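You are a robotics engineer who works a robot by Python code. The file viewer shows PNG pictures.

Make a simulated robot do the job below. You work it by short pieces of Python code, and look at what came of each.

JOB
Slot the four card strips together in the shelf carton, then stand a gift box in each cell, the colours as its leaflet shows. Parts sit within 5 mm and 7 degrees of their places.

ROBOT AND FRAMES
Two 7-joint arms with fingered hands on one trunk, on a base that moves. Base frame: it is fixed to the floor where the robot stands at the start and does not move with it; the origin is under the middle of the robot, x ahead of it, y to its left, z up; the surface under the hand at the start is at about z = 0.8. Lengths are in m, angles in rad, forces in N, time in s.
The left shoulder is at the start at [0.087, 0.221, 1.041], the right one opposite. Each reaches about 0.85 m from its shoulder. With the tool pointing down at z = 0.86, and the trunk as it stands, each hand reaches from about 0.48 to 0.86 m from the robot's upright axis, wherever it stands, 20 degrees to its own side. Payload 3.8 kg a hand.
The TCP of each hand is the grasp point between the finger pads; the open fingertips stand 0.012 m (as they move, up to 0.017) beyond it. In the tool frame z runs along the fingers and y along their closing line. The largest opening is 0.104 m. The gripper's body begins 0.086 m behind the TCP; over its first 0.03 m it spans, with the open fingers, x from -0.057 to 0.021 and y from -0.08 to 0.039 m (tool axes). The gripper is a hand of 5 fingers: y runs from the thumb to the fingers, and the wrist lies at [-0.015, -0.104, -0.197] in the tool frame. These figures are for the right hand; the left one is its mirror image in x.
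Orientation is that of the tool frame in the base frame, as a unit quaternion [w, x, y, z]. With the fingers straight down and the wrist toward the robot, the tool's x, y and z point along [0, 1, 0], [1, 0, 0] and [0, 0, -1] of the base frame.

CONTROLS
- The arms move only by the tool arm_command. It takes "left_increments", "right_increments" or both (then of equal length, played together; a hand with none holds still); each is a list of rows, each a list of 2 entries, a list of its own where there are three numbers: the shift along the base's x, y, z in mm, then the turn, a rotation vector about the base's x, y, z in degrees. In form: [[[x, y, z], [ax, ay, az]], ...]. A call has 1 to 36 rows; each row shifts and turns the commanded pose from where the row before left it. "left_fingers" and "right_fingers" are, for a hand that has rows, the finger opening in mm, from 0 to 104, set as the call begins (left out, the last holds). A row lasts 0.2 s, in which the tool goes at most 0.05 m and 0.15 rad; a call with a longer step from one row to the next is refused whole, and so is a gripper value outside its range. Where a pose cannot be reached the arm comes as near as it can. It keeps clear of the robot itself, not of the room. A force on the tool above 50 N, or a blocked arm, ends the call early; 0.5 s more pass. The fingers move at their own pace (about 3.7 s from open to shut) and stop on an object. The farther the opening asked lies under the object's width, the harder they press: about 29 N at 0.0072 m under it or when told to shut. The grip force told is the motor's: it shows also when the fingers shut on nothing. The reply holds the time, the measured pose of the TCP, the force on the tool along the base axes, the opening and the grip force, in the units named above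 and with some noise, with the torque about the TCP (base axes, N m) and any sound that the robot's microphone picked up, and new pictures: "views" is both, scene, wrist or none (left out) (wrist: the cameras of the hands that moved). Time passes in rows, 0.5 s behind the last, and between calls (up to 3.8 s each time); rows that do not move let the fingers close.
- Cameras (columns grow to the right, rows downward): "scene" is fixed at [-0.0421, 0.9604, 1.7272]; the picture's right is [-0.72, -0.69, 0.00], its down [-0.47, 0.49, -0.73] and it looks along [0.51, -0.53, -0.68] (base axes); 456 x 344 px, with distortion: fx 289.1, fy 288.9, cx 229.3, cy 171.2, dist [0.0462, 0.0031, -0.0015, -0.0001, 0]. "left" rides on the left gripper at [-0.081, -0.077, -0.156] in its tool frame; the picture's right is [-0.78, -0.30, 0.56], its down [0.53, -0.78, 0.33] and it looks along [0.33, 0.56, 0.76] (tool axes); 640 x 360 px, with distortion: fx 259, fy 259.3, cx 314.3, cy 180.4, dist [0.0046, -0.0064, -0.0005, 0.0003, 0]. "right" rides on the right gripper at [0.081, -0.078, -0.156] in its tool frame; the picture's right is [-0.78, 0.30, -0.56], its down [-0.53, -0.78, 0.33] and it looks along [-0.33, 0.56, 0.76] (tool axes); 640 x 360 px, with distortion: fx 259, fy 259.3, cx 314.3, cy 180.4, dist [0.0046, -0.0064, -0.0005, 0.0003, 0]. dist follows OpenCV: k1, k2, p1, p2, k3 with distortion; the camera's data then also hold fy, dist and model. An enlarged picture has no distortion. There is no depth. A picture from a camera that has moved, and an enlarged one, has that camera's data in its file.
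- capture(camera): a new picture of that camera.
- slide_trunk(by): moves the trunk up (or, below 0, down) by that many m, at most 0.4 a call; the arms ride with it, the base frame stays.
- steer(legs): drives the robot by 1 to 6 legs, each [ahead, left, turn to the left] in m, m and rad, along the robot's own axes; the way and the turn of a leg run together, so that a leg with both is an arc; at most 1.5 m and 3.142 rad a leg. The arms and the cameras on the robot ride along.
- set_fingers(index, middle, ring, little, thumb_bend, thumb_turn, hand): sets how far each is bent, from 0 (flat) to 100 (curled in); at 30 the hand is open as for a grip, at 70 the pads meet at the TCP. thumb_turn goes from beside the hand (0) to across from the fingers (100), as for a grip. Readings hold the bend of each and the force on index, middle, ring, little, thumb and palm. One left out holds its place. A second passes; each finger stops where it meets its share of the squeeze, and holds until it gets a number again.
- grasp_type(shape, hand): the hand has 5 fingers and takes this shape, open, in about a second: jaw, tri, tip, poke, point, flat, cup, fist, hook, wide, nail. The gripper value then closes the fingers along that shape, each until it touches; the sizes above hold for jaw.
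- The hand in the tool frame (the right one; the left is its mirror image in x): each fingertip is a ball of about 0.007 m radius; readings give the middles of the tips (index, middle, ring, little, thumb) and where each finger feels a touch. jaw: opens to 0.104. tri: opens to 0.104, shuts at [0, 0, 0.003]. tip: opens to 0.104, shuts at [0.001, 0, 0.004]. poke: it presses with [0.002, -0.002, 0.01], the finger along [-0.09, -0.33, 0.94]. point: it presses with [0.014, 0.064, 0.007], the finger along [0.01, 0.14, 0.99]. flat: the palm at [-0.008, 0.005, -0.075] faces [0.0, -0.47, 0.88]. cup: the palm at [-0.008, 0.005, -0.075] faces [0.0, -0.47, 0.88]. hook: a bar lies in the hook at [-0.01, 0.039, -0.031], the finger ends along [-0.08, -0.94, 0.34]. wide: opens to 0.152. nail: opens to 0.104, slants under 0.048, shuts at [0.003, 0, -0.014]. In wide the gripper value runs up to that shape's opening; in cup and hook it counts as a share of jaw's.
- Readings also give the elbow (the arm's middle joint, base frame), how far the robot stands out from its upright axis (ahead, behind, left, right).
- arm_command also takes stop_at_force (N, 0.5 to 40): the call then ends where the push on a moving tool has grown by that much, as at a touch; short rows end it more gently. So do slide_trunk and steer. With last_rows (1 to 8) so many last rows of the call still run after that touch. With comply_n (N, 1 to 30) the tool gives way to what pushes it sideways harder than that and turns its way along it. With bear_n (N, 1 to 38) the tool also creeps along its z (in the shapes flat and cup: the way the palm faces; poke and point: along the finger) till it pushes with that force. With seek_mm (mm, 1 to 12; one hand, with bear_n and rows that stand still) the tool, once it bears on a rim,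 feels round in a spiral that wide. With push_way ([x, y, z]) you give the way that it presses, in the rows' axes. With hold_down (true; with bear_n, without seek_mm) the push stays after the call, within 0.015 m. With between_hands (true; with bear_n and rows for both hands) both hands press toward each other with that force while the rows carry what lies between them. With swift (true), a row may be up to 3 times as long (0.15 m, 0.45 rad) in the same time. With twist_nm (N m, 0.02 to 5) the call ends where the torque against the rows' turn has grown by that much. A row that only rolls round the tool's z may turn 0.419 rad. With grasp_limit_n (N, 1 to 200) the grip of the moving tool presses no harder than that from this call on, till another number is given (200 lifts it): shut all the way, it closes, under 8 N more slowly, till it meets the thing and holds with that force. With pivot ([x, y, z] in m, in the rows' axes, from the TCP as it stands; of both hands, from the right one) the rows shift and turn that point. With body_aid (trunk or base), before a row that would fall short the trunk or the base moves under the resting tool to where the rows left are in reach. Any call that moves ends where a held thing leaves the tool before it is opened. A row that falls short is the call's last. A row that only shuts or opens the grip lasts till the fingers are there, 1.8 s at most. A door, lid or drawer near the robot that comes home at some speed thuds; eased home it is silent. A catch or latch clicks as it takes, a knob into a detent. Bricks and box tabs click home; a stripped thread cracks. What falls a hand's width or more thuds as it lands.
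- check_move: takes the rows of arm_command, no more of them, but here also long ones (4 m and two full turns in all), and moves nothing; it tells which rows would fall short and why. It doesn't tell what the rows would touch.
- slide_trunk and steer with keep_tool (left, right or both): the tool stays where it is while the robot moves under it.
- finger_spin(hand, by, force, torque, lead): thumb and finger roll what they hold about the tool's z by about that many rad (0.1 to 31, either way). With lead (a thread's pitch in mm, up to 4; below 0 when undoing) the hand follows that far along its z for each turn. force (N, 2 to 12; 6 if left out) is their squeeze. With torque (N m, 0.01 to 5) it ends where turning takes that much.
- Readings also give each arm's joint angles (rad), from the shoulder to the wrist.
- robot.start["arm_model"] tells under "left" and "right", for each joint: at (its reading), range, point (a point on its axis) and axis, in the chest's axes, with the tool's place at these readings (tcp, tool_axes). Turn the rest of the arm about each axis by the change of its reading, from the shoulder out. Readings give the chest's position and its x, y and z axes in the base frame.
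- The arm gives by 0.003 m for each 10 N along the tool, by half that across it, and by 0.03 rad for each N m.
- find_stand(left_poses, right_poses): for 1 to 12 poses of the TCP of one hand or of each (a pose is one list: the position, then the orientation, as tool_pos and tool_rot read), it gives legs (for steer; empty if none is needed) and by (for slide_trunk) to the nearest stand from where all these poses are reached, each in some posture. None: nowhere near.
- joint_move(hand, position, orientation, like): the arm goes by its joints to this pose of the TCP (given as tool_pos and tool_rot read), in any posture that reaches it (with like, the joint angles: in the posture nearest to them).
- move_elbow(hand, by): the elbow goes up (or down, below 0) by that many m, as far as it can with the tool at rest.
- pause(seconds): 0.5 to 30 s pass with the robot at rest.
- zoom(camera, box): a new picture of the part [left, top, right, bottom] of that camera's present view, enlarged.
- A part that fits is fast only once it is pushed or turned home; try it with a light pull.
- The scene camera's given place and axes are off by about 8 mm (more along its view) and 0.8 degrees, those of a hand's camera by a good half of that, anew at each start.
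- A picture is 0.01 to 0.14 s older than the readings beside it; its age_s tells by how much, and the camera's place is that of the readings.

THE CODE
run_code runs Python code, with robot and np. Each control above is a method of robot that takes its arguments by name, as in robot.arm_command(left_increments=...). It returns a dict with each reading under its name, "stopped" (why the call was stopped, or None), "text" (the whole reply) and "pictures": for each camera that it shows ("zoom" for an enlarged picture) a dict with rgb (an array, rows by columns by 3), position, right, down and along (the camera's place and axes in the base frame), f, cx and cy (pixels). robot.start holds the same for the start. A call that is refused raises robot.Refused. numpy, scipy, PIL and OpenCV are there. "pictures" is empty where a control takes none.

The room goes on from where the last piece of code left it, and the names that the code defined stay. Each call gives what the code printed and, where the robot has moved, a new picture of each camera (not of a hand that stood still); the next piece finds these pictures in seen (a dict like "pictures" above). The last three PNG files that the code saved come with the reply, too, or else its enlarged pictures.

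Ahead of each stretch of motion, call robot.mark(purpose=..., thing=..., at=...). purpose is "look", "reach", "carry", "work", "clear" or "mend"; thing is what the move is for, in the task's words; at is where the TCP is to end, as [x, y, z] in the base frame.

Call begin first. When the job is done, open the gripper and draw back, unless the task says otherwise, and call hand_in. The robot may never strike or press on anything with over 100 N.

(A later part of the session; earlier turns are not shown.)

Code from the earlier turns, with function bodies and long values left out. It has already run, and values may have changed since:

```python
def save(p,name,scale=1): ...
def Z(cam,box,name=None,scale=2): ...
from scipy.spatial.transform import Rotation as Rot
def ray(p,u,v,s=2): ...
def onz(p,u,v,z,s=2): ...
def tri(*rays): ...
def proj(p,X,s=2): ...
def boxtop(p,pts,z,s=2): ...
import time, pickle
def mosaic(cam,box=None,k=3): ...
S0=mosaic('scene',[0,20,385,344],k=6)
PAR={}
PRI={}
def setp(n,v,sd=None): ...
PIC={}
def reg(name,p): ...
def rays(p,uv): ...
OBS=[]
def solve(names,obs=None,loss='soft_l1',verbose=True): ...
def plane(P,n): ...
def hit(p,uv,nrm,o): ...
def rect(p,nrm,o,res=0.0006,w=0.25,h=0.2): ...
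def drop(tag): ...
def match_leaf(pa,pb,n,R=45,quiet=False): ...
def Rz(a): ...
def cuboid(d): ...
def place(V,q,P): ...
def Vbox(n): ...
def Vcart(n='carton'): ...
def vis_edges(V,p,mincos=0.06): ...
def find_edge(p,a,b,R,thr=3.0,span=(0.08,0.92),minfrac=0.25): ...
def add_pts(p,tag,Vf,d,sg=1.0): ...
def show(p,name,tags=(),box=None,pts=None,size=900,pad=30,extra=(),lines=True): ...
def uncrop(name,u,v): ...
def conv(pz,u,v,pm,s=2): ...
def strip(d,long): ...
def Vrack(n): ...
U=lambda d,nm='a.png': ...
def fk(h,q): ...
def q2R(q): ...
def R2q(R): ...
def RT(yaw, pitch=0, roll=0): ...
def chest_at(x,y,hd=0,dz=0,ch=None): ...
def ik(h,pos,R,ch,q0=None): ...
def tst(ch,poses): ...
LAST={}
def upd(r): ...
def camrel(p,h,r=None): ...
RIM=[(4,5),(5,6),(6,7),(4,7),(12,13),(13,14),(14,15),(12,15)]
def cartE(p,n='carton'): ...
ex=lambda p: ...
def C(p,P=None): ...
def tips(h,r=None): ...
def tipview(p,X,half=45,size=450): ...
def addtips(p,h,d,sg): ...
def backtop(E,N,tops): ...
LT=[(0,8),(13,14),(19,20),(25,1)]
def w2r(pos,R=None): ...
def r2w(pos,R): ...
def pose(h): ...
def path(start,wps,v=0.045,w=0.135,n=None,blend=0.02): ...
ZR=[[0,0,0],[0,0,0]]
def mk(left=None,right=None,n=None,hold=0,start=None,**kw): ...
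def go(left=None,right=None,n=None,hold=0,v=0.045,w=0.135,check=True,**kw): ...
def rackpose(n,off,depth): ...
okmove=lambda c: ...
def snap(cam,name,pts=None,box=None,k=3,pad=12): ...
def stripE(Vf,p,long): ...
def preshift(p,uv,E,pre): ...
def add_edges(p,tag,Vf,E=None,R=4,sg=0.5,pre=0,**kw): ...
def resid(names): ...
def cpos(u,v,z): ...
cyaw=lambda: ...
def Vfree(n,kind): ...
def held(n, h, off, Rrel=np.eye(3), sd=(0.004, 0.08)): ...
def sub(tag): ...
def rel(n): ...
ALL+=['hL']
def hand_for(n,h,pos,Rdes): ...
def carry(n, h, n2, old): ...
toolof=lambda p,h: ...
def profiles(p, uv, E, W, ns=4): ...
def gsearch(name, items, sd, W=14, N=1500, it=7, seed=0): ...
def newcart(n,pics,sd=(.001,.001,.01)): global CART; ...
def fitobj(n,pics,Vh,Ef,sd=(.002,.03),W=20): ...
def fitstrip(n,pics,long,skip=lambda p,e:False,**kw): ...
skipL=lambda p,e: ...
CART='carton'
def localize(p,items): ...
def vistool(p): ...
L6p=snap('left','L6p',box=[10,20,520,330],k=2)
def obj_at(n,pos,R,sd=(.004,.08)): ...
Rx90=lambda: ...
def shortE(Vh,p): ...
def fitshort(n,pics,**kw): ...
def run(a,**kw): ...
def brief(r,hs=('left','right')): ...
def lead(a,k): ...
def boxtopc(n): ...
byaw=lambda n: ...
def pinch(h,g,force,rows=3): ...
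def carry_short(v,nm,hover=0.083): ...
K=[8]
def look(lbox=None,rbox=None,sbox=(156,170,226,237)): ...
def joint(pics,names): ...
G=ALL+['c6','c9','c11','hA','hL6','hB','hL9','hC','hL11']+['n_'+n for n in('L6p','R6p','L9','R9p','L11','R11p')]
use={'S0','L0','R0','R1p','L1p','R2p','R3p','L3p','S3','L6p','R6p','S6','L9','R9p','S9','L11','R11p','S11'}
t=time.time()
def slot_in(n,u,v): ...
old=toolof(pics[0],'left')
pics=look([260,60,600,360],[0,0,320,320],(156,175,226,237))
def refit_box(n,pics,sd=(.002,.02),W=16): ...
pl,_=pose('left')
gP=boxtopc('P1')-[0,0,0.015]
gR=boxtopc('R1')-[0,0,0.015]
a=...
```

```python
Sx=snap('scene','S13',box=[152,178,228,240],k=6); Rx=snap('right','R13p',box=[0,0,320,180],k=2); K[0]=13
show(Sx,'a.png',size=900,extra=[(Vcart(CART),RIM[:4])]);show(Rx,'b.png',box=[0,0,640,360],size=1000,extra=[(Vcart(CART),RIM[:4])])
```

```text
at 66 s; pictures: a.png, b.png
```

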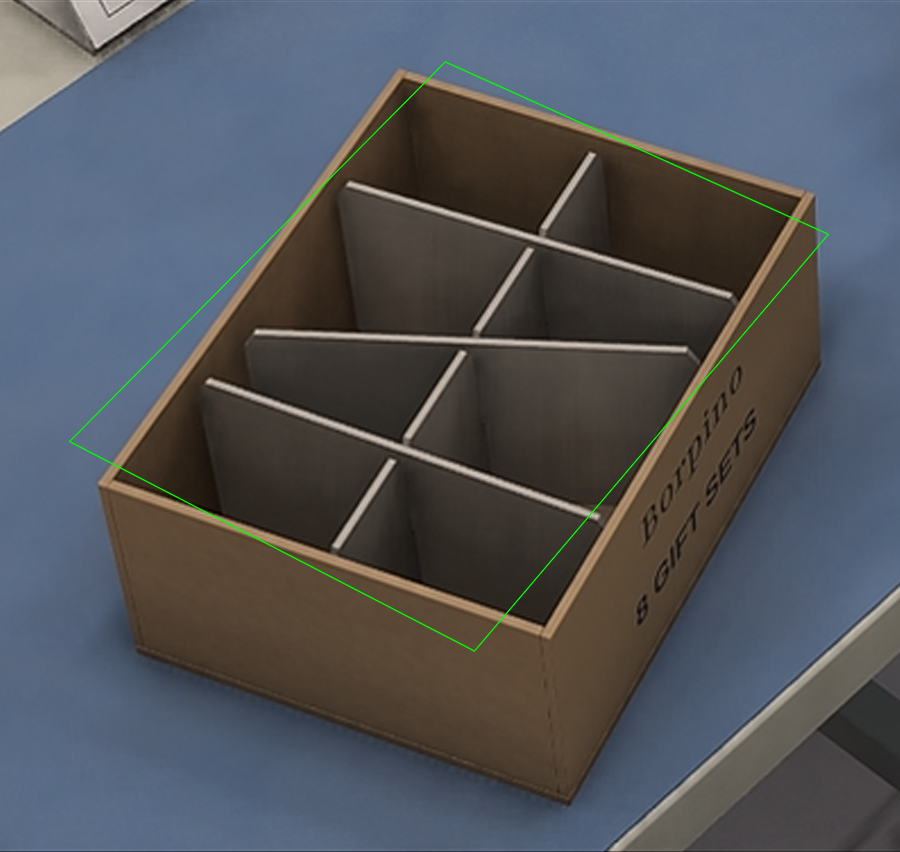

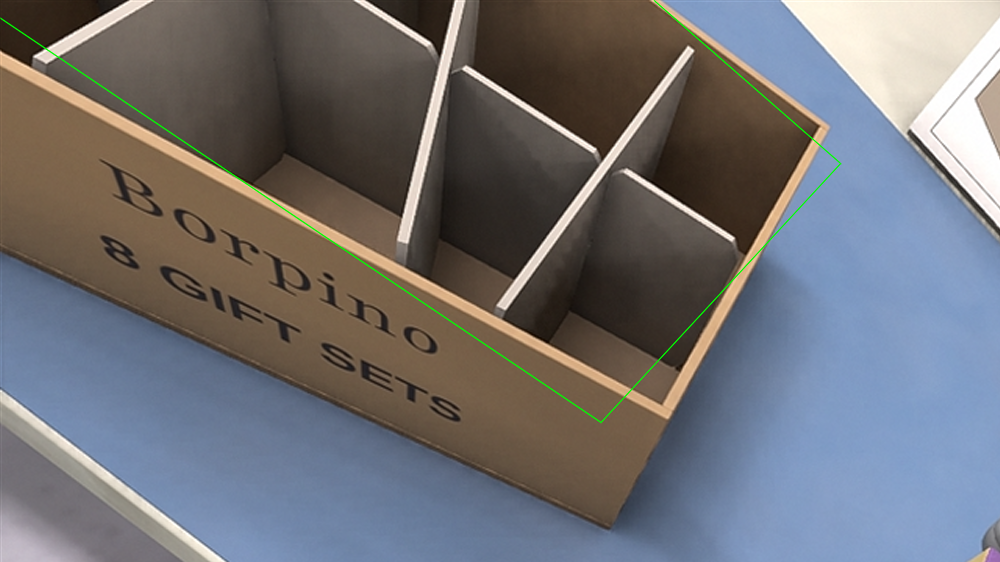

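```python
setp('c13i',PAR[CART]); add_pts(Sx,'c13i',Vcart('c13i'),U({4:(99,486),5:(400,69),6:(816,196),7:(548,639)})); solve(['c13i'],sub('c13i'),verbose=False); drop(('c13i','S13')); CART='c13i'
newcart('c13',[Sx,Rx]); print(PAR['c13']-PAR['carton'])
# grid model: each strip by its top edge, offset and yaw in the carton frame
def Vgrid(n,k,cart):
    def f(P):
        q=P[n]; V=strip(P['sdim'],k=='L')
        V=V@Rz(q[1]).T+[q[0],0,0.0038] if k=='L' else V@Rz(q[1]-np.pi/2).T+[0,q[0],0.0038]
        return place(V,P[cart],P)
    return f
GRID={'L':[0.0003,0],'A':[0.042,0],'B':[0,np.radians(20)],'C':[-0.0415,0]}
def gridE(k):
    if k=='L': return [(a+o,b+o) for a,b in LT for o in(0,26)]
    return [(o,1+o,sp) for o in(0,14) for sp in((0.02,0.46),(0.54,0.98))]
def fitgrid(pics,keys='LABC',sd=0.02,Ef=None):
    for k in keys:
        n=f'g{k}{K[0]}'; setp(n,GRID[k],[.001,.1]); Vf=Vgrid(n,k,CART); E=(Ef or gridE)(k)
        gsearch(n,[(p,Vf,E) for p in pics],[.0005,sd if k!='L' else .005])
        for Rr in(1.6,1.2):
            for p in pics: add_edges(p,n,Vf,E,R=Rr,minfrac=.3)
            if sub(n): solve([n],sub(n),verbose=False)
        GRID[k]=PAR[n].copy(); rr=[o[2](PAR,{m:C(PIC[m]) for m in o[1]}) for o in sub(n)]; rr=np.concatenate(rr) if rr else np.zeros(1)
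        print(f'{k}: off {1000*GRID[k][0]:.2f} yaw {np.degrees(GRID[k][1]):.2f} (n {len(rr)//2} rms {np.sqrt((rr**2).mean()):.1f})',end='  ')
    print()
fitgrid([Sx,Rx],sd=0.04)
show(Sx,'a.png',[CART]+[f'g{k}13' for k in 'LABC'],size=700)
```

```text
carton [0.5756 0.5156 0.3619] moved [ 0.5397 -0.157   0.1854] [-1.654  -0.1918  0.2114  0.0627 -0.1885  0.3483]
[ 0.0005 -0.0019  0.1479]
L: off -0.39 yaw 0.30 (n 14 rms 0.5)  A: off 42.67 yaw -1.63 (n 6 rms 1.0)  B: off 1.24 yaw 18.93 (n 8 rms 0.7)  C: off -40.78 yaw 1.06 (n 8 rms 0.7)
at 66 s; pictures: a.png
```

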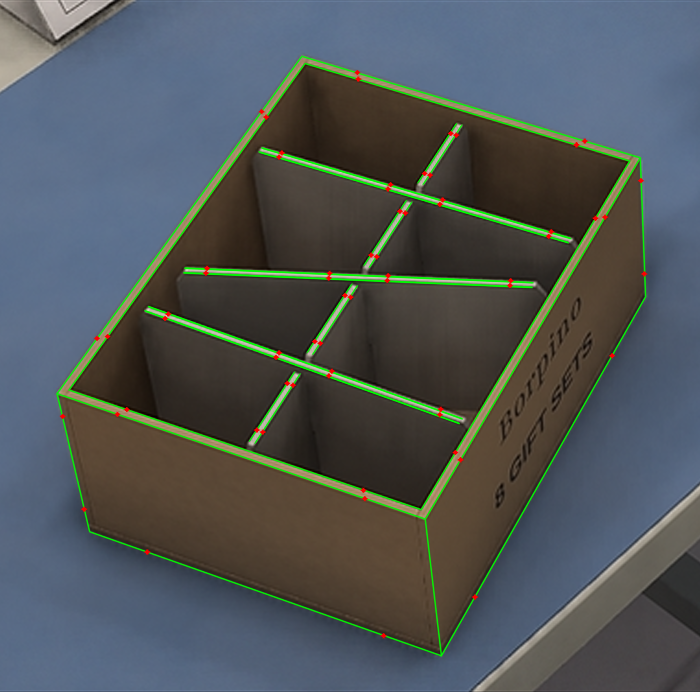

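```python
th=GRID['B'][1]; gB=cpos(0.029*np.cos(th),GRID['B'][0]+0.029*np.sin(th),0.0739-0.004)
pl,_=pose('left'); yB=cyaw()-90+np.degrees(th)-1.5
robot.mark(purpose='mend',thing='middle card strip',at=w2r(gB).tolist())
a=mk(left=[(pl+[-0.004,-0.10,0.005],RT(-32,1)),(gB+[0,0.0,0.04],RT(yB,4)),(gB+[0,-0.001,0],None,0.012)])
r=run(a,left_fingers=14); print(gB)
```

```text
t 68.9 stopped: None
  left [0.5958 0.5331 0.8705] ypr [-51.5   -4.13  -0.35] F [0.2, 0.3, -0.7] w 0.0138 g 0.0 [0.0, 0.0, 0.0, 0.0, 0.1, 0.1] 
[0.5975 0.5352 0.8706]
at 69 s; pictures: scene, left
```

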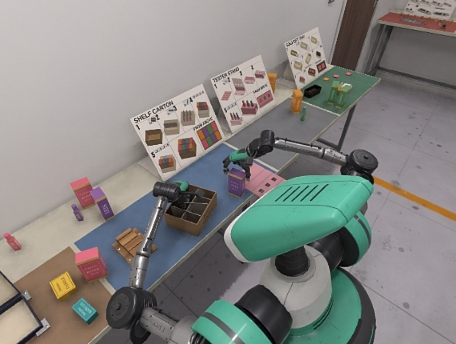

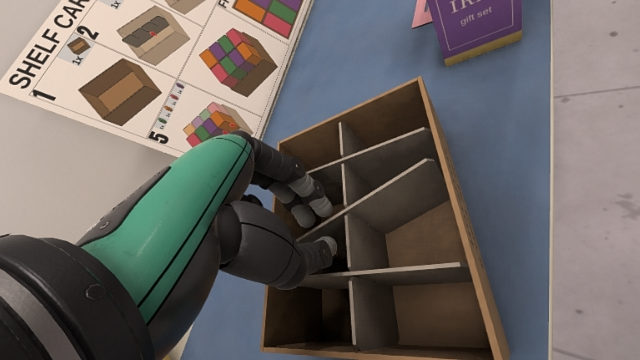

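```python
r=pinch('left',gB,10)
def swing(h,centre,deg,n=None,w=0.07):
    p,R=pose(h); c=np.r_[centre[:2],p[2]]; m=max(1,int(abs(deg)/4))
    return run(mk(**{h:[(c+Rz(np.radians(deg*i/m))@(p-c),Rz(np.radians(deg*i/m))@R) for i in range(1,m+1)]},w=w,n=n))
r=swing('left',cpos(0,0.001,0),-18.5)
pics=look([260,60,600,360],[0,0,320,180],(152,178,228,240))
GRID['B']=[0.0005,0]; fitgrid(pics,sd=0.04)
show(pics[0],'a.png',[CART]+[f'g{k}{K[0]}' for k in 'LABC'],size=700)
```

```text
t 70.0 stopped: None
  left [0.5977 0.5344 0.8708] ypr [-51.5   -4.13  -0.35] F [0.07, -0.18, 0.0] w 0.0001 g 10.0 [3.7, 3.2, 0.0, 0.0, 6.8, 0.1] [[-0.009, 0.0011, 0.0043], [0.0087, 0.0012, 0.0034], None, None, [0.0008, -0.0008, 0.0033]]
t 72.0 stopped: None
  left [0.603  0.5279 0.8707] ypr [-70.02  -4.37  -0.31] F [-0.4, -0.7, 0.7] w 0.0001 g 10.2 [4.7, 4.2, 0.1, 0.0, 8.8, 0.0] [[-0.008, 0.0002, 0.0032], [0.0083, 0.0007, 0.0028], None, None, [0.0003, -0.0006, 0.0031]]
carton [0.5754 0.5167 0.3622] moved [-0.2186  1.1837  0.0148] [-0.7995  0.2511  1.1115 -0.1255  0.362   0.1353] [-1.4401 -0.1574 -0.0634  0.1064 -0.1529  0.3751]
L: off 0.69 yaw 0.61 (n 22 rms 0.6)  A: off 42.38 yaw -1.11 (n 8 rms 0.2)  B: off -0.26 yaw -1.17 (n 10 rms 1.1)  C: off -40.90 yaw 1.04 (n 12 rms 0.9)
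at 72 s; pictures: scene, left, a.png
```

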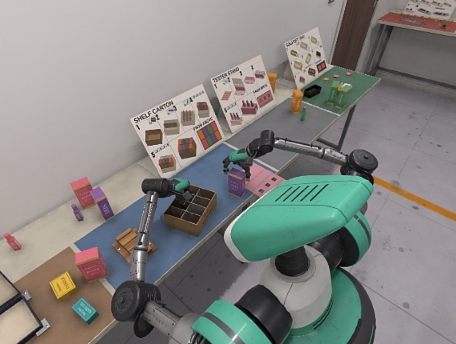

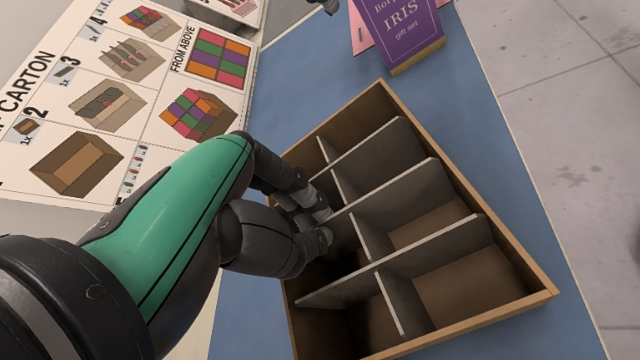

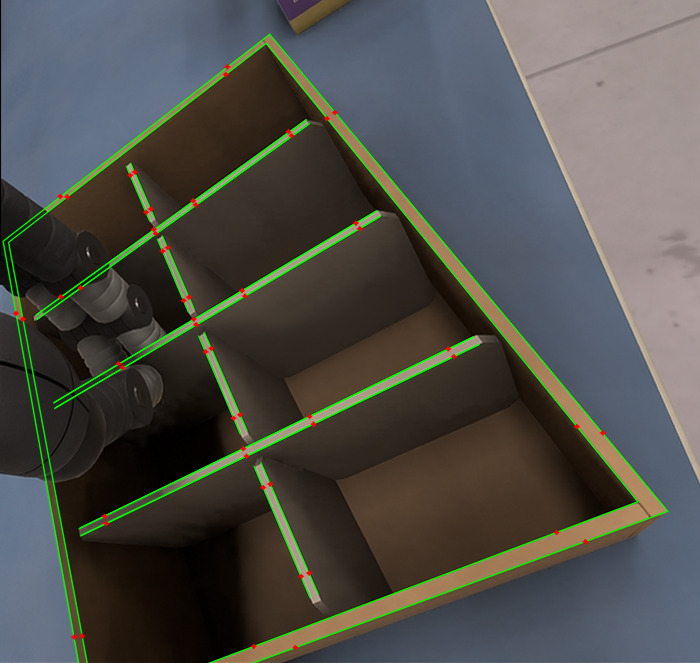

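```python
r=swing('left',cpos(0,0.0,0),1.8)
pics=look([260,60,600,360],[0,0,320,180],(152,178,228,240)); fitgrid(pics,sd=0.02)
if -0.2<np.degrees(GRID['B'][1])<1.3:
    r=upd(robot.arm_command(left_increments=[ZR],left_fingers=13)); brief(r,['left'])
    pics=look([260,60,600,360],[0,0,320,180],(152,178,228,240)); fitgrid(pics,sd=0.02)
```

```text
t 72.7 stopped: None
  left [0.6019 0.5282 0.8714] ypr [-68.63  -4.52  -0.16] F [-0.4, 0.3, 0.0] w 0.0001 g 9.8 [4.7, 4.2, 0.1, 0.1, 8.7, 0.1] [[-0.0082, -0.0001, 0.0046], [0.008, 0.0013, 0.0032], None, None, [0.0004, -0.0011, 0.0029]]
carton [0.5754 0.5168 0.362 ] moved [ 0.0276  0.0397 -0.0099] [-0.8421 -0.6272  0.7911 -0.5195  0.5702  0.3987] [-1.4861 -0.2167  0.093   0.0862 -0.1719  0.3633]
L: off 0.59 yaw 0.64 (n 22 rms 0.7)  A: off 42.40 yaw -1.15 (n 8 rms 0.2)  B: off -0.00 yaw -0.38 (n 9 rms 0.7)  C: off -40.87 yaw 1.07 (n 12 rms 1.0)
at 73 s; pictures: scene, 270_zoom.png, 271_zoom.png, 272_zoom.png
```

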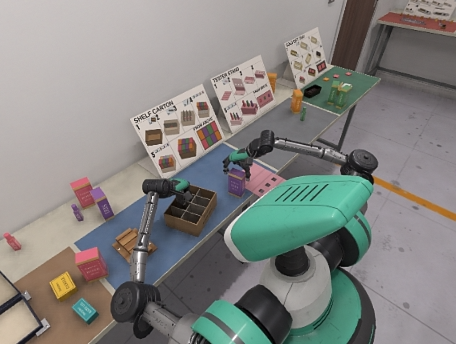

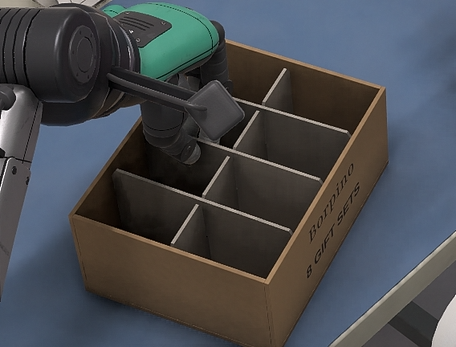

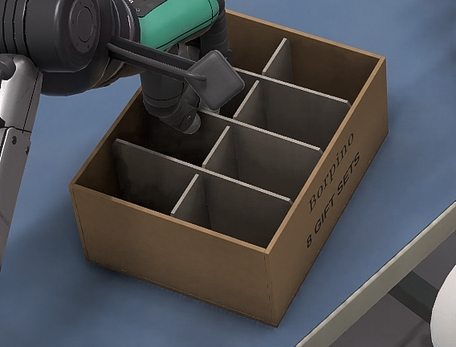

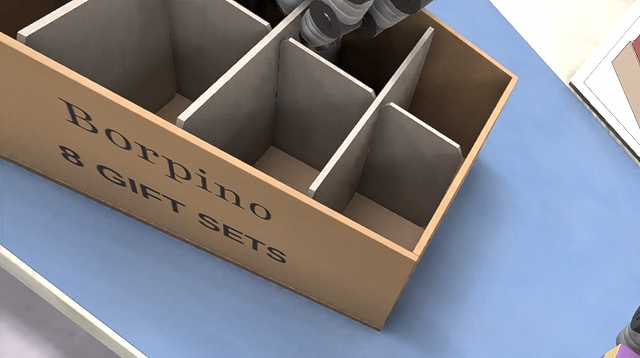

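```python
r=swing('left',cpos(0,0.0,0),1.2)
r=upd(robot.arm_command(left_increments=[ZR],left_fingers=13)); brief(r,['left'])
pics=look([260,60,600,360],[0,0,320,180],(152,178,228,240)); fitgrid(pics,sd=0.02)
show(pics[0],'a.png',[CART],size=500,lines=False)
```

```text
t 73.3 stopped: None
  left [0.602  0.5295 0.8709] ypr [-67.34  -4.36  -0.41] F [-0.5, -0.3, -0.2] w 0.0001 g 10.1 [4.6, 4.2, 0.1, 0.0, 8.9, 0.1] [[-0.0077, 0.0008, 0.0039], [0.0079, 0.0013, 0.0031], None, None, [0.0006, -0.0008, 0.0031]]
t 74.9 stopped: None
  left [0.602  0.5294 0.8709] ypr [-67.34  -4.36  -0.41] F [0.05, -0.15, 0.07] w 0.0128 g 0.1 [0.0, 0.0, 0.0, 0.1, 0.1, 0.0] 
carton [0.5754 0.5169 0.362 ] moved [0.0104 0.1227 0.0002] [-0.175  -1.5806  0.6107 -0.8978  0.1676 -0.0983] [-1.5652 -0.3015  0.0987  0.0958 -0.1311  0.373 ]
L: off 0.49 yaw 0.64 (n 22 rms 0.8)  A: off 42.50 yaw -1.35 (n 10 rms 1.4)  B: off 1.08 yaw 1.34 (n 12 rms 1.2)  C: off -40.88 yaw 1.01 (n 12 rms 0.9)
at 75 s; pictures: scene, left, a.png
```

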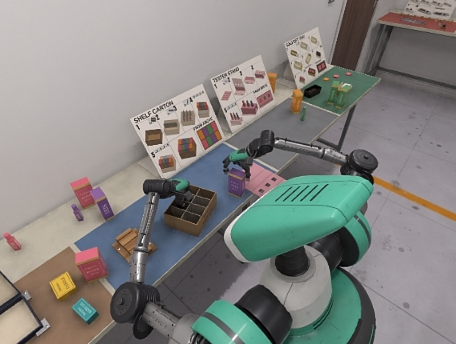

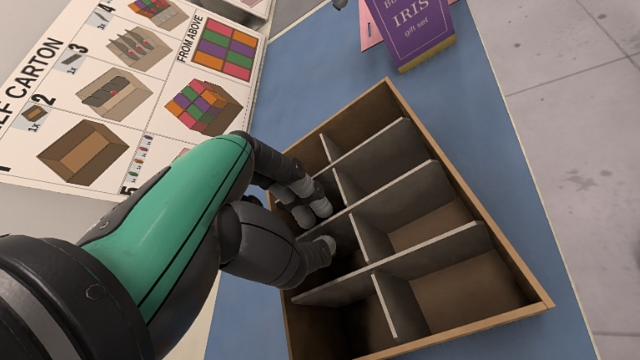

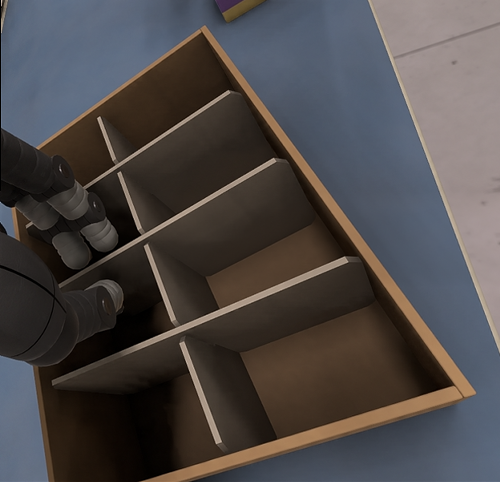

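```python
pl,_=pose('left'); gW=cpos(0.028,PAR['cdim'][1]/2-0.0014,0.0758-0.004)
robot.mark(purpose='mend',thing='shelf carton',at=w2r(gW).tolist())
r=run(mk(left=[(pl+[0,0,0.034],None,0.018),(gW+[0,0,0.032],RT(cyaw()-90,3),0.04),(gW,None,0.012)])); print(gW)
assert np.linalg.norm(pose('left')[0]-gW)<0.004
r=pinch('left',gW,10)
r=swing('left',cpos(0,0,0),-8.5,w=0.04)
pics=look([260,20,600,360],[0,0,320,180],(152,178,228,240)); fitgrid(pics,sd=0.02); print((PAR[CART]-PAR['carton'])*[1000,1000,57.3])
show(pics[0],'a.png',[CART],size=500,lines=False)
```

```text
t 77.0 stopped: None
  left [0.5731 0.6054 0.8743] ypr [-69.11  -2.85   0.29] F [0.0, 0.3, 0.4] w 0.014 g 0.0 [0.0, 0.0, 0.1, 0.0, 0.0, 0.1] 
[0.5717 0.6058 0.8725]
t 78.1 stopped: None
  left [0.5711 0.6051 0.8704] ypr [-69.11  -2.85   0.29] F [0.12, 0.11, 0.26] w 0.0009 g 10.1 [3.1, 3.4, 0.0, 0.0, 6.6, 0.0] [[-0.0075, -0.0004, 0.0026], [0.0089, 0.0001, 0.0029], None, None, [-0.0003, -0.0041, 0.0033]]
t 79.6 stopped: None
  left [0.5829 0.6042 0.8706] ypr [-77.46  -2.88   0.03] F [0.1, 0.6, 0.3] w 0.0002 g 10.7 [5.5, 3.4, 0.0, 0.0, 8.8, 0.1] [[-0.0096, 0.0002, 0.0041], [0.0093, -0.0018, 0.0031], None, None, [0.0006, -0.0028, 0.0027]]
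carton [0.5802 0.5175 0.283 ] moved [ 4.7652  0.6362 -4.5238] [-0.0582 -1.9054 -0.9559 -0.6098  0.5342  0.1633] [-1.3416  0.2032 -0.6149  0.1519 -0.1394  0.3939]
L: off 0.61 yaw 0.60 (n 21 rms 0.7)  A: off 42.18 yaw -1.21 (n 8 rms 0.3)  B: off 1.05 yaw 1.26 (n 12 rms 1.2)  C: off -40.92 yaw 1.01 (n 12 rms 0.7)  
[5.1311 0.0888 3.9549]
at 80 s; pictures: scene, left, a.png
```

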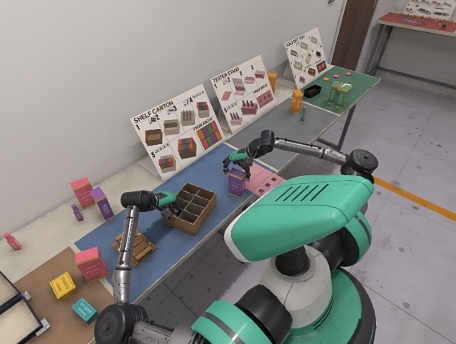

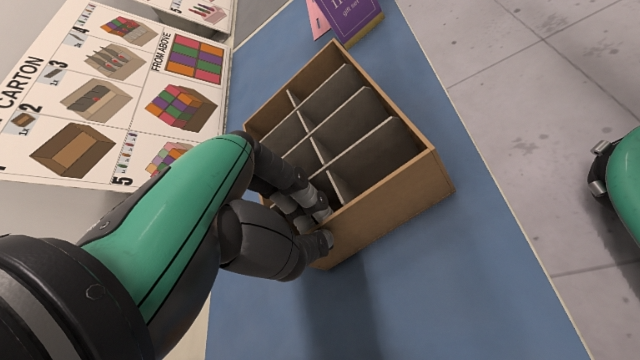

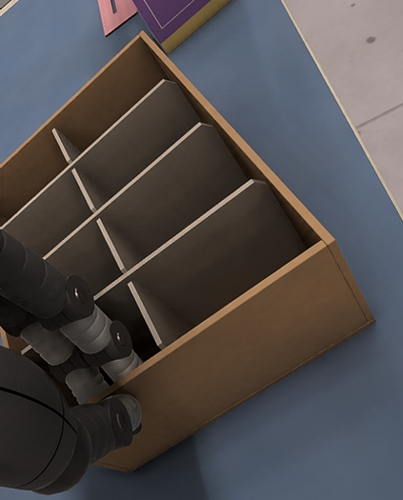

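```python
pl,Rl=pose('left')
r=run(mk(left=[(pl+[-0.0008,0,0],Rz(np.radians(-4.5))@Rl)],w=0.04))
r=upd(robot.arm_command(left_increments=[ZR],left_fingers=13)); brief(r,['left'])
pics=look([260,20,600,360],[0,0,320,320],(152,178,228,240)); fitgrid(pics,sd=0.02); print((PAR[CART]-PAR['carton'])*[1000,1000,57.3])
refit_box('P1',[pics[2]]); print(vistool(pics[2])[0],pose('right')[0])
show(pics[1],'a.png',[CART],size=500,lines=False)
```

```text
t 80.7 stopped: None
  left [0.5833 0.6044 0.8704] ypr [-81.94  -3.     0.13] F [0.7, 0.6, -0.2] w 0.0002 g 10.5 [5.5, 3.4, 0.1, 0.0, 8.9, 0.0] [[-0.0091, 0.0007, 0.0042], [0.0084, -0.0007, 0.0033], None, None, [0.0009, -0.0032, 0.0031]]
t 82.3 stopped: None
  left [0.5831 0.6044 0.8707] ypr [-81.94  -3.     0.13] F [0.12, 0.21, -0.25] w 0.013 g 0.0 [0.0, 0.0, 0.0, 0.0, 0.0, 0.0] 
carton [0.5748 0.5183 0.2213] moved [-5.3577  0.8061 -3.5393] [-1.6214 -0.5598  0.2942 -0.4195  0.545   0.1217] [-1.2706 -0.3308 -0.0496  0.1377 -0.1636  0.4765]
L: off 0.60 yaw 0.66 (n 21 rms 0.6)  A: off 42.28 yaw -1.08 (n 8 rms 0.2)  B: off 1.10 yaw 1.31 (n 12 rms 1.2)  C: off -40.87 yaw 1.03 (n 12 rms 0.8)  
[-0.2266  0.8949  0.4156]
P1 [0.5244 0.3092 0.2265] moved [-0.1731 -0.0373 -0.4187]
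[0.5247 0.3074 0.9094] [0.5255 0.308  0.9089]
at 82 s; pictures: scene, left, a.png
```

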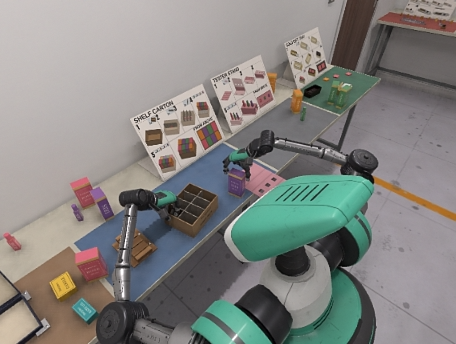

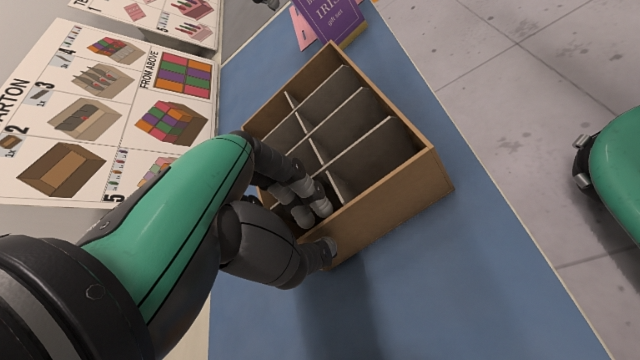

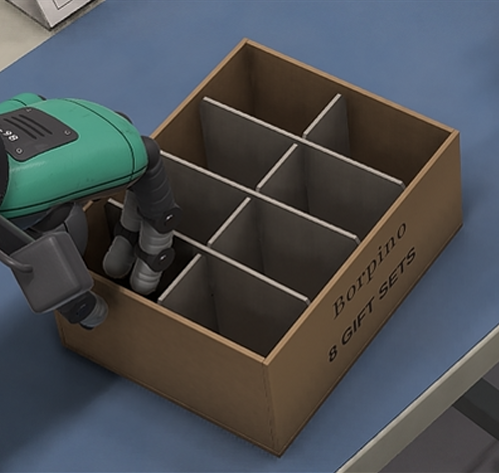

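```python
pl,_=pose('left'); gP=boxtopc('P1')-[0,0,0.015]
robot.mark(purpose='reach',thing='purple gift box',at=w2r(gP).tolist())
a=mk(left=[(pl+[0,0,0.035],None,0.02),(pl+[0,0.02,0.075],None)],right=[(gP,RT(byaw('P1')))])
r=run(a,right_fingers=0,grasp_limit_n=12); print(r['right_fingertips'])
```

```text
t 83.8 stopped: None
  left [0.5811 0.6264 0.9473] ypr [-81.94  -3.     0.13] F [-0.2, 1.1, 0.2] w 0.013 g 0.1 [0.1, 0.0, 0.0, 0.0, 0.0, 0.1] 
  right [0.5241 0.3098 0.908 ] ypr [12.99  0.    0.  ] F [-0.3, 0.6, 0.1] w 0.0561 g 11.7 [5.1, 4.6, 0.0, 0.1, 9.7, 0.0] [[0.0097, 0.0301, 0.0041], [-0.0092, 0.0303, 0.0023], None, None, [0.0002, -0.0303, 0.003]]
[[0.0093, 0.0349, 0.0036], [-0.0094, 0.0355, 0.0028], [-0.025, -0.0074, -0.0585], [-0.0351, -0.0076, -0.0641], [-0.0003, -0.0357, 0.003]]
at 84 s; pictures: scene, right, left
```

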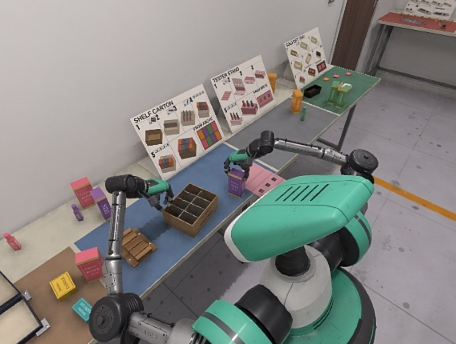

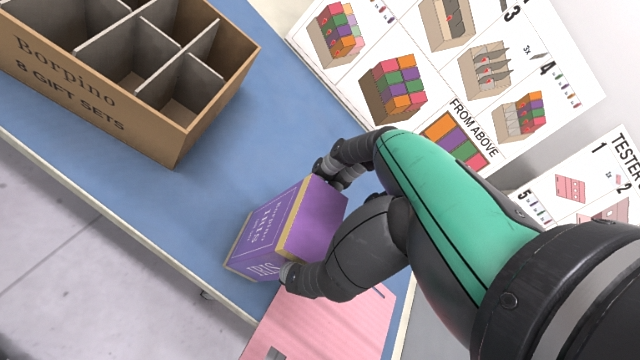

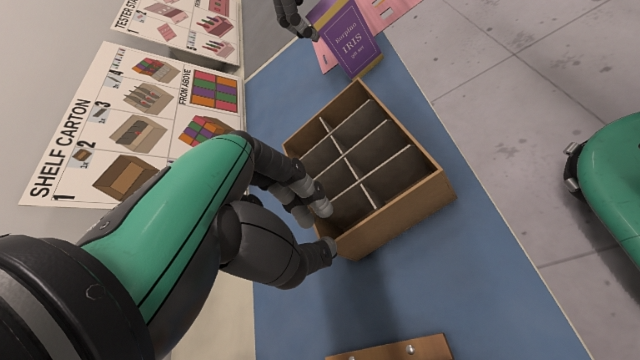

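```python
def cell(row,col):
    # row +1 back, -1 front; col 1..4 from the left. Gives the middle (u,v), yaw and the free widths
    d=PAR['cdim']; t=PAR['sdim'][3]/2; U_=d[0]/2-d[3]; V_=d[1]/2-d[3]; us=row*np.array([0.003,0.063])
    ln=[np.array([V_+t]*2)]+[GRID[k][0]+us*np.tan(GRID[k][1]) for k in 'ABC']+[np.array([-V_-t]*2)]
    hi=ln[col-1]-t; lo=ln[col]+t; mid=(hi+lo)/2; v=mid.mean(); yaw=np.arctan((mid[1]-mid[0])/(us[1]-us[0]))
    ul=GRID['L'][0]-v*np.tan(GRID['L'][1])+row*t
    return (ul+row*U_)/2,v,yaw,((hi-lo)*1000).round(1),round(abs(row*U_-ul)*1000,1)
for row in(1,-1): print([cell(row,c)[3:] for c in(1,2,3,4)])
def Ry(deg): return Rot.from_rotvec([0,np.radians(deg),0]).as_matrix()
def boxpose(row,col,z,tilt=0,du=0,dv=0):
    u,v,yaw,_,_=cell(row,col); return cpos(u+du,v+dv,z),Rz(PAR[CART][2]+yaw)@Ry(-row*tilt)
obj_at('bP',np.r_[PAR['P1'][:2],PAR['z0']],Rz(PAR['P1'][2]))
hv=hand_for('bP','right',*boxpose(1,2,0.087,6)); pr,Rr_=pose('right'); old=pose('right')
gR=boxtopc('R1')-[0,0,0.015]
robot.mark(purpose='carry',thing='purple gift box',at=w2r(hand_for('bP','right',*boxpose(1,2,0.0038))[0]).tolist())
a=mk(right=[(pr+[0,0,0.04],None,0.025),(pr+[0.008,0.04,0.10],None),(hv[0]+[0,-0.015,0.012],hv[1]),(hv[0],None,0.012)],left=[(gR+[0,-0.01,0.05],RT(byaw('R1')-90)),(gR+[0,0,0.042],None,0.02)])
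r=run(a,left_fingers=58)
def boxE(Vh,p):
    V=Vh(PAR); E=vis_edges(V,C(p)); return E
def fitbox(n,pics,**kw):
    Vh=Vfree(n,'box'); fitobj(n,pics,Vh,lambda p:boxE(Vh,p),**kw); return rel(n)
pics=look(None,[100,100,400,360],(156,150,226,237)); fitgrid(pics)
carry('bP','right','bP1',old); rel('bP1'); fitbox('bP1',pics); print(cell(1,2)); resid([p['name'] for p in pics])
tags=lambda n:[CART,n]+[f'g{k}{K[0]}' for k in 'LABC']
show(pics[0],'a.png',tags('bP1'),size=800);show(pics[1],'b.png',tags('bP1'),size=900)
```

```text
[(array([39.8, 40.9]), np.float64(64.6)), (array([38.9, 36.4]), np.float64(64.2)), (array([39.9, 40.2]), np.float64(63.7)), (array([41.2, 42.2]), np.float64(63.2))]
[(array([39.6, 38.5]), np.float64(64.4)), (array([39.2, 41.7]), np.float64(64.9)), (array([39.8, 39.5]), np.float64(65.4)), (array([41.1, 40. ]), np.float64(65.8))]
t 86.7 stopped: None
  left [0.6176 0.8959 0.9498] ypr [-25.92   0.06  -0.1 ] F [-0.1, 0.4, 0.8] w 0.0563 g 0.1 [0.1, 0.0, 0.0, 0.1, 0.0, 0.0] 
  right [0.5901 0.5442 0.9944] ypr [12.85 -5.78 -0.08] F [-0.8, 0.5, -1.3] w 0.0548 g 12.0 [6.0, 5.7, 0.0, 0.1, 11.7, 0.1] [[0.0089, 0.0295, 0.0045], [-0.009, 0.0307, 0.003], None, None, [0.0005, -0.0318, 0.0033]]
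carton [0.5749 0.5183 0.2216] moved [ 0.1027 -0.012   0.0182] [-0.4408 -0.5574  0.5545 -0.1876  0.2083  0.4356]
L: off 0.59 yaw 0.56 (n 15 rms 0.1)  A: off 42.34 yaw -1.14 (n 8 rms 0.3)  B: off 0.66 yaw 1.21 (n 5 rms 0.7)  C: off -41.12 yaw 1.02 (n 8 rms 0.6)  
bP1 in carton frame mm [31.53 21.06 86.97] ypr [ 0.14 -5.78 -0.08]
bP1 in carton frame mm [30.84 20.84 85.21] ypr [ 0.39 -5.3  -0.52]
(np.float64(0.033506894037511954), np.float64(0.021522346304471654), np.float64(0.0006170371949811834), array([39.4, 37. ]), np.float64(64.1))
('c19', 'S19') 13 rms 0.5 max 1.8; ('c19', 'R19p') 8 rms 0.6 max 2.0; ('gL19', 'S19') 7 rms 0.1 max 0.3; ('gL19', 'R19p') 8 rms 0.2 max 0.3; ('gA19', 'S19') 4 rms 0.3 max 0.5; ('gA19', 'R19p') 4 rms 0.2 max 0.5; ('gB19', 'S19') 2 rms 0.3 max 0.3; ('gB19', 'R19p') 3 rms 0.8 max 1.8; ('gC19', 'S19') 4 rms 0.5 max 1.3; ('gC19', 'R19p') 4 rms 0.6 max 1.5; ('bP1', 'S19') 9 rms 1.0 max 2.3; ('bP1', 'R19p') 9 rms 1.0 max 1.7;
at 87 s; pictures: scene, right, left, a.png, b.png
```

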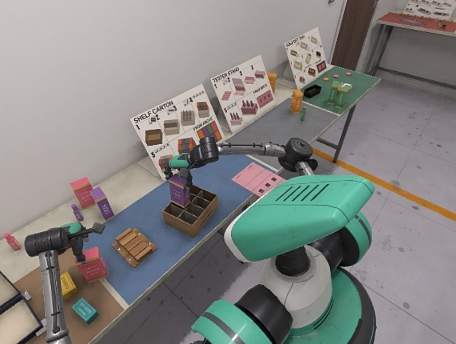

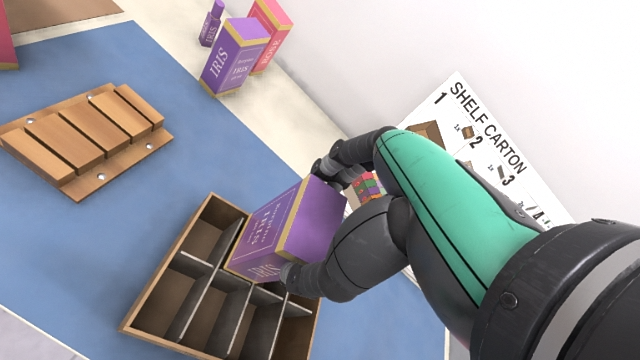

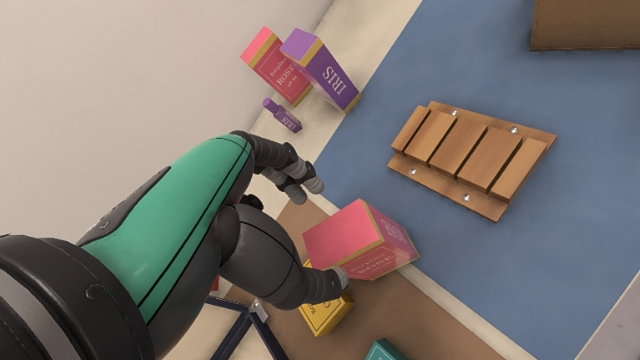

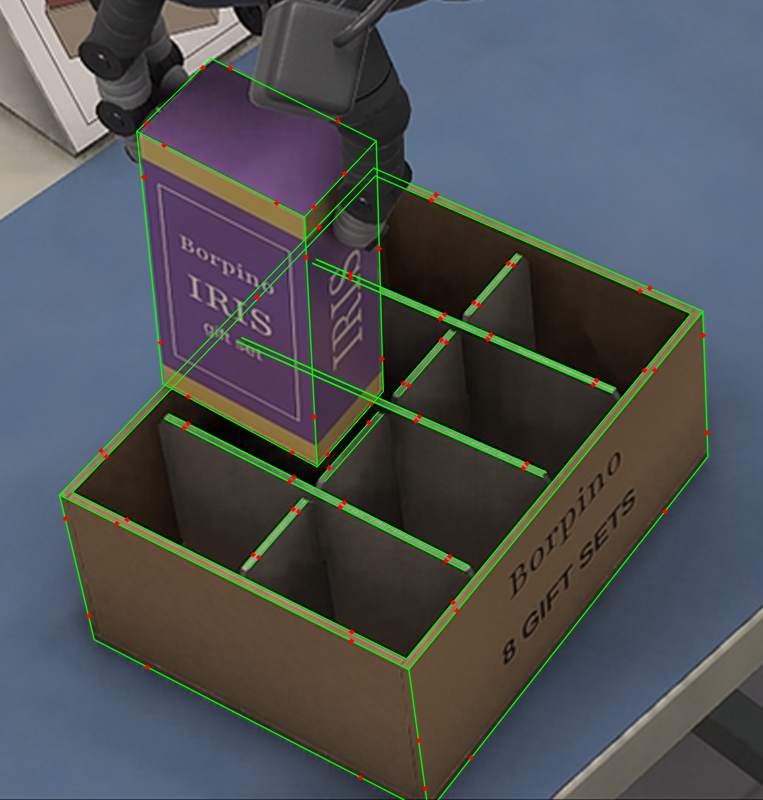

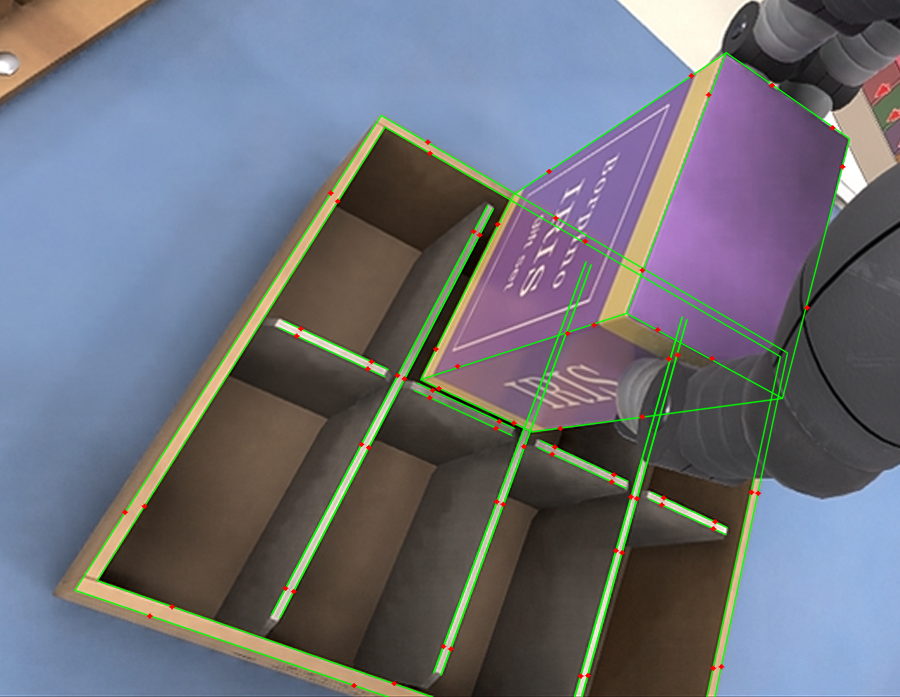

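```python
old=toolof(pics[1],'right')
w1=hand_for('bP1','right',*boxpose(1,2,0.081,6,du=.0005)); w2=hand_for('bP1','right',*boxpose(1,2,0.0745,6,du=.0005))
r=run(mk(right=[(*w1,0.003),(*w2,0.003)],w=0.04),stop_at_force=3.5)
pics=look(None,[100,100,400,360],(156,155,226,237)); fitgrid(pics)
carry('bP1','right','bP2',old); rel('bP2'); fitbox('bP2',pics); print(cell(1,2))
show(pics[1],'b.png',tags('bP2'),size=600,lines=False)
```

```text
t 88.2 stopped: None
  right [0.5932 0.5447 0.9828] ypr [12.25 -6.73  0.41] F [-0.2, 0.1, -1.1] w 0.0551 g 12.3 [6.0, 5.5, 0.0, 0.1, 11.8, 0.0] [[0.0096, 0.0299, 0.0038], [-0.0086, 0.0307, 0.0036], None, None, [-0.0003, -0.0316, 0.0023]]
carton [0.5749 0.5183 0.2213] moved [-0.0255 -0.0448 -0.0193] [ 0.866  -1.3825  0.9005 -0.4581 -0.3291  0.0584]
L: off 0.53 yaw 0.50 (n 16 rms 0.3)  A: off 42.03 yaw -1.49 (n 7 rms 1.3)  B: off 0.78 yaw 1.39 (n 7 rms 0.8)  C: off -41.16 yaw 0.88 (n 8 rms 0.7)  
bP2 in carton frame mm [35.78 21.52 73.79] ypr [-0.19 -6.25 -0.02]
bP2 in carton frame mm [35.14 21.38 73.87] ypr [-0.04 -5.87 -0.1 ]
(np.float64(0.03349341535433211), np.float64(0.02137650928083011), np.float64(-0.0008833309995607763), array([39., 36.]), np.float64(64.2))
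at 88 s; pictures: scene, right, b.png
```

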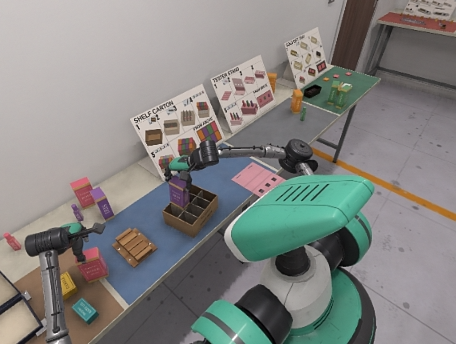

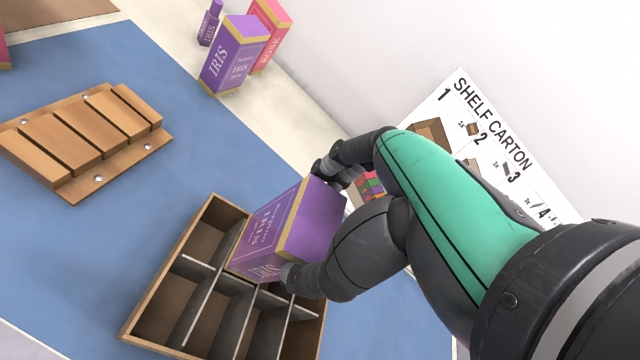

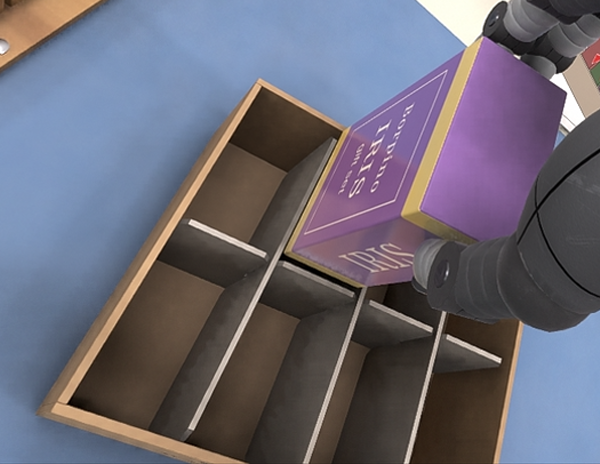

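```python
old=toolof(pics[1],'right')
H=lambda z,t,du=0:hand_for('bP2','right',*boxpose(1,2,z,t,du=du))
r=run(mk(right=[(*H(0.0737,5.9,-.0002),0.0012),(*H(0.069,5.5),0.003),(*H(0.058,0),0.005),(*H(0.002,0),0.006)],w=0.04),stop_at_force=4)
pics=look(None,[60,60,420,360],(156,165,226,237)); fitgrid(pics)
carry('bP2','right','bP3',old); rel('bP3')
def topE(Vh,p): return [(a,b) if a>3 else (a,b,(0.62,0.97)) for a,b in vis_edges(Vh(PAR),C(p)) if b>3]
def fitseated(n,pics,**kw):
    Vh=Vfree(n,'box'); fitobj(n,pics,Vh,lambda p:topE(Vh,p),**kw); return rel(n)
fitseated('bP3',pics)
show(pics[0],'b.png',tags('bP3'),size=600,lines=False)
```

```text
t 92.3 stopped: None
  right [0.6012 0.5474 0.913 ] ypr [12.34 -1.05  0.7 ] F [0.3, 0.1, 0.4] w 0.0551 g 11.9 [6.3, 5.3, 0.1, 0.1, 11.5, 0.0] [[0.0087, 0.0303, 0.0039], [-0.0096, 0.03, 0.0041], None, None, [0.0011, -0.0313, 0.0033]]
carton [0.5748 0.5187 0.2219] moved [-0.0656  0.4503  0.0343] [ 0.8086 -0.8502  0.4199 -0.4711 -0.4036 -0.1183]
L: off 0.55 yaw 0.58 (n 15 rms 0.4)  A: off 43.02 yaw 0.29 (n 8 rms 0.2)  B: off 0.84 yaw 1.46 (n 4 rms 0.1)  C: off -41.10 yaw 0.99 (n 6 rms 0.4)  
bP3 in carton frame mm [32.77 22.4   3.47] ypr [ 0.02 -0.2   0.23]
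bP3 in carton frame mm [32.41 22.94  3.72] ypr [-1.65  0.19  0.18]
at 92 s; pictures: scene, right, b.png
```

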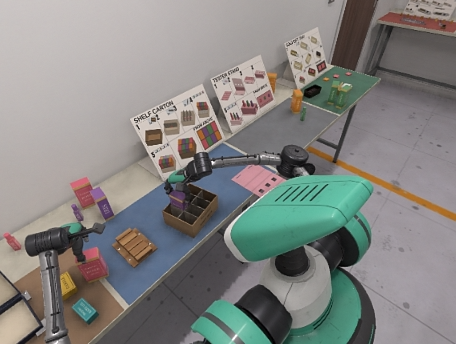

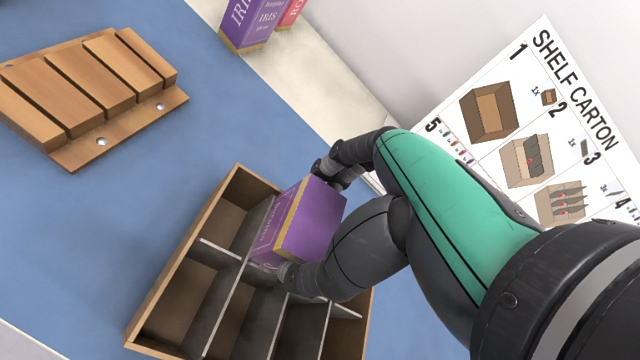

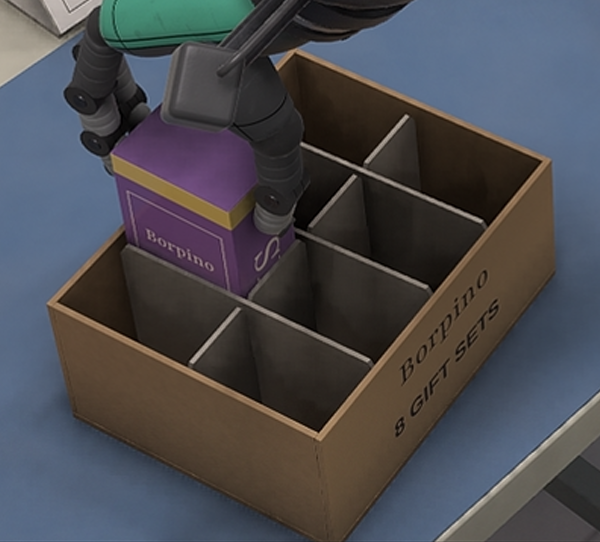

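```python
Lb=snap('left','Lb1',box=[270,10,560,310],k=2)
refit_box('R1',[Lb]); resid(['Lb1'])
gR=boxtopc('R1')-[0,0,0.015]
robot.mark(purpose='reach',thing='rose gift box',at=w2r(gR).tolist())
a=mk(left=[(gR,RT(byaw('R1')-90),0.014)]); a['right_increments']=[ZR]*len(a['left_increments'])
r=run(a,right_fingers=80); print(gR)
assert r['right_width']>0.075
pr,_=pose('right')
a=mk(right=[(pr+[0,0,0.05],None,0.025),(np.array([0.525,0.309,0.975]),RT(13))]); d=(w2r(gR)-np.array(LAST['left_tool_pos']))*1000
a['left_increments']=[[d.round(2).tolist(),[0,0,0]]]+[ZR]*(len(a['right_increments'])-1)
r=run(a,left_fingers=0,grasp_limit_n=12)
assert 0.025<r['left_width']<0.04
obj_at('bR',np.r_[PAR['R1'][:2],PAR['z0']],Rz(PAR['R1'][2])); old=pose('left'); pl=old[0]
hv=hand_for('bR','left',*boxpose(1,4,0.084,0))
robot.mark(purpose='carry',thing='rose gift box',at=w2r(hand_for('bR','left',*boxpose(1,4,0.0038))[0]).tolist())
a=mk(left=[(pl+[0,0,0.04],None,0.025),(pl+[0,-0.09,0.145],None),(hv[0]+[0,0.01,0.066],hv[1]),(hv[0],None,0.022)])
print(robot.check_move(**a)['text'][:300])
```

```text
R1 [0.6163 0.8949 1.1256] moved [-0.3407 -0.1921  0.0454]
('R1', 'Lb1') 9 rms 1.6 max 3.5; 
t 93.8 stopped: None
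  left [0.616  0.8911 0.9066] ypr [-25.41   0.1    0.06] F [0.6, 0.3, -1.3] w 0.0563 g 0.0 [0.1, 0.1, 0.1, 0.0, 0.0, 0.1] 
  right [0.6024 0.5458 0.9111] ypr [12.34 -1.05  0.7 ] F [0.2, 0.6, 0.1] w 0.0807 g 0.0 [0.0, 0.0, 0.0, 0.0, 0.0, 0.1] 
[0.6163 0.8949 0.9079]
t 96.5 stopped: None
  right [0.5256 0.3094 0.9754] ypr [12.9   0.18 -0.14] F [-0.5, -0.1, -0.4] w 0.0807 g 0.0 [0.1, 0.0, 0.1, 0.1, 0.1, 0.0] 
  left [0.6168 0.8952 0.9067] ypr [-25.41   0.06  -0.1 ] F [0.8, -0.1, -0.6] w 0.0294 g 12.4 [6.9, 5.7, 0.0, 0.0, 12.6, 0.0] [[-0.0085, 0.016, 0.0042], [0.0089, 0.0157, 0.0042], None, None, [0.0, -0.02, 0.0027]]
every row is in reach
left fingertips at the last pose, as now bent (base frame): [[0.616, 0.443, 0.989], [0.634, 0.448, 0.989], [0.643, 0.476, 1.058], [0.655, 0.48, 1.064], [0.615, 0.49, 0.99]]
at 97 s; pictures: scene, right, left, 336_zoom.png, 337_zoom.png
```

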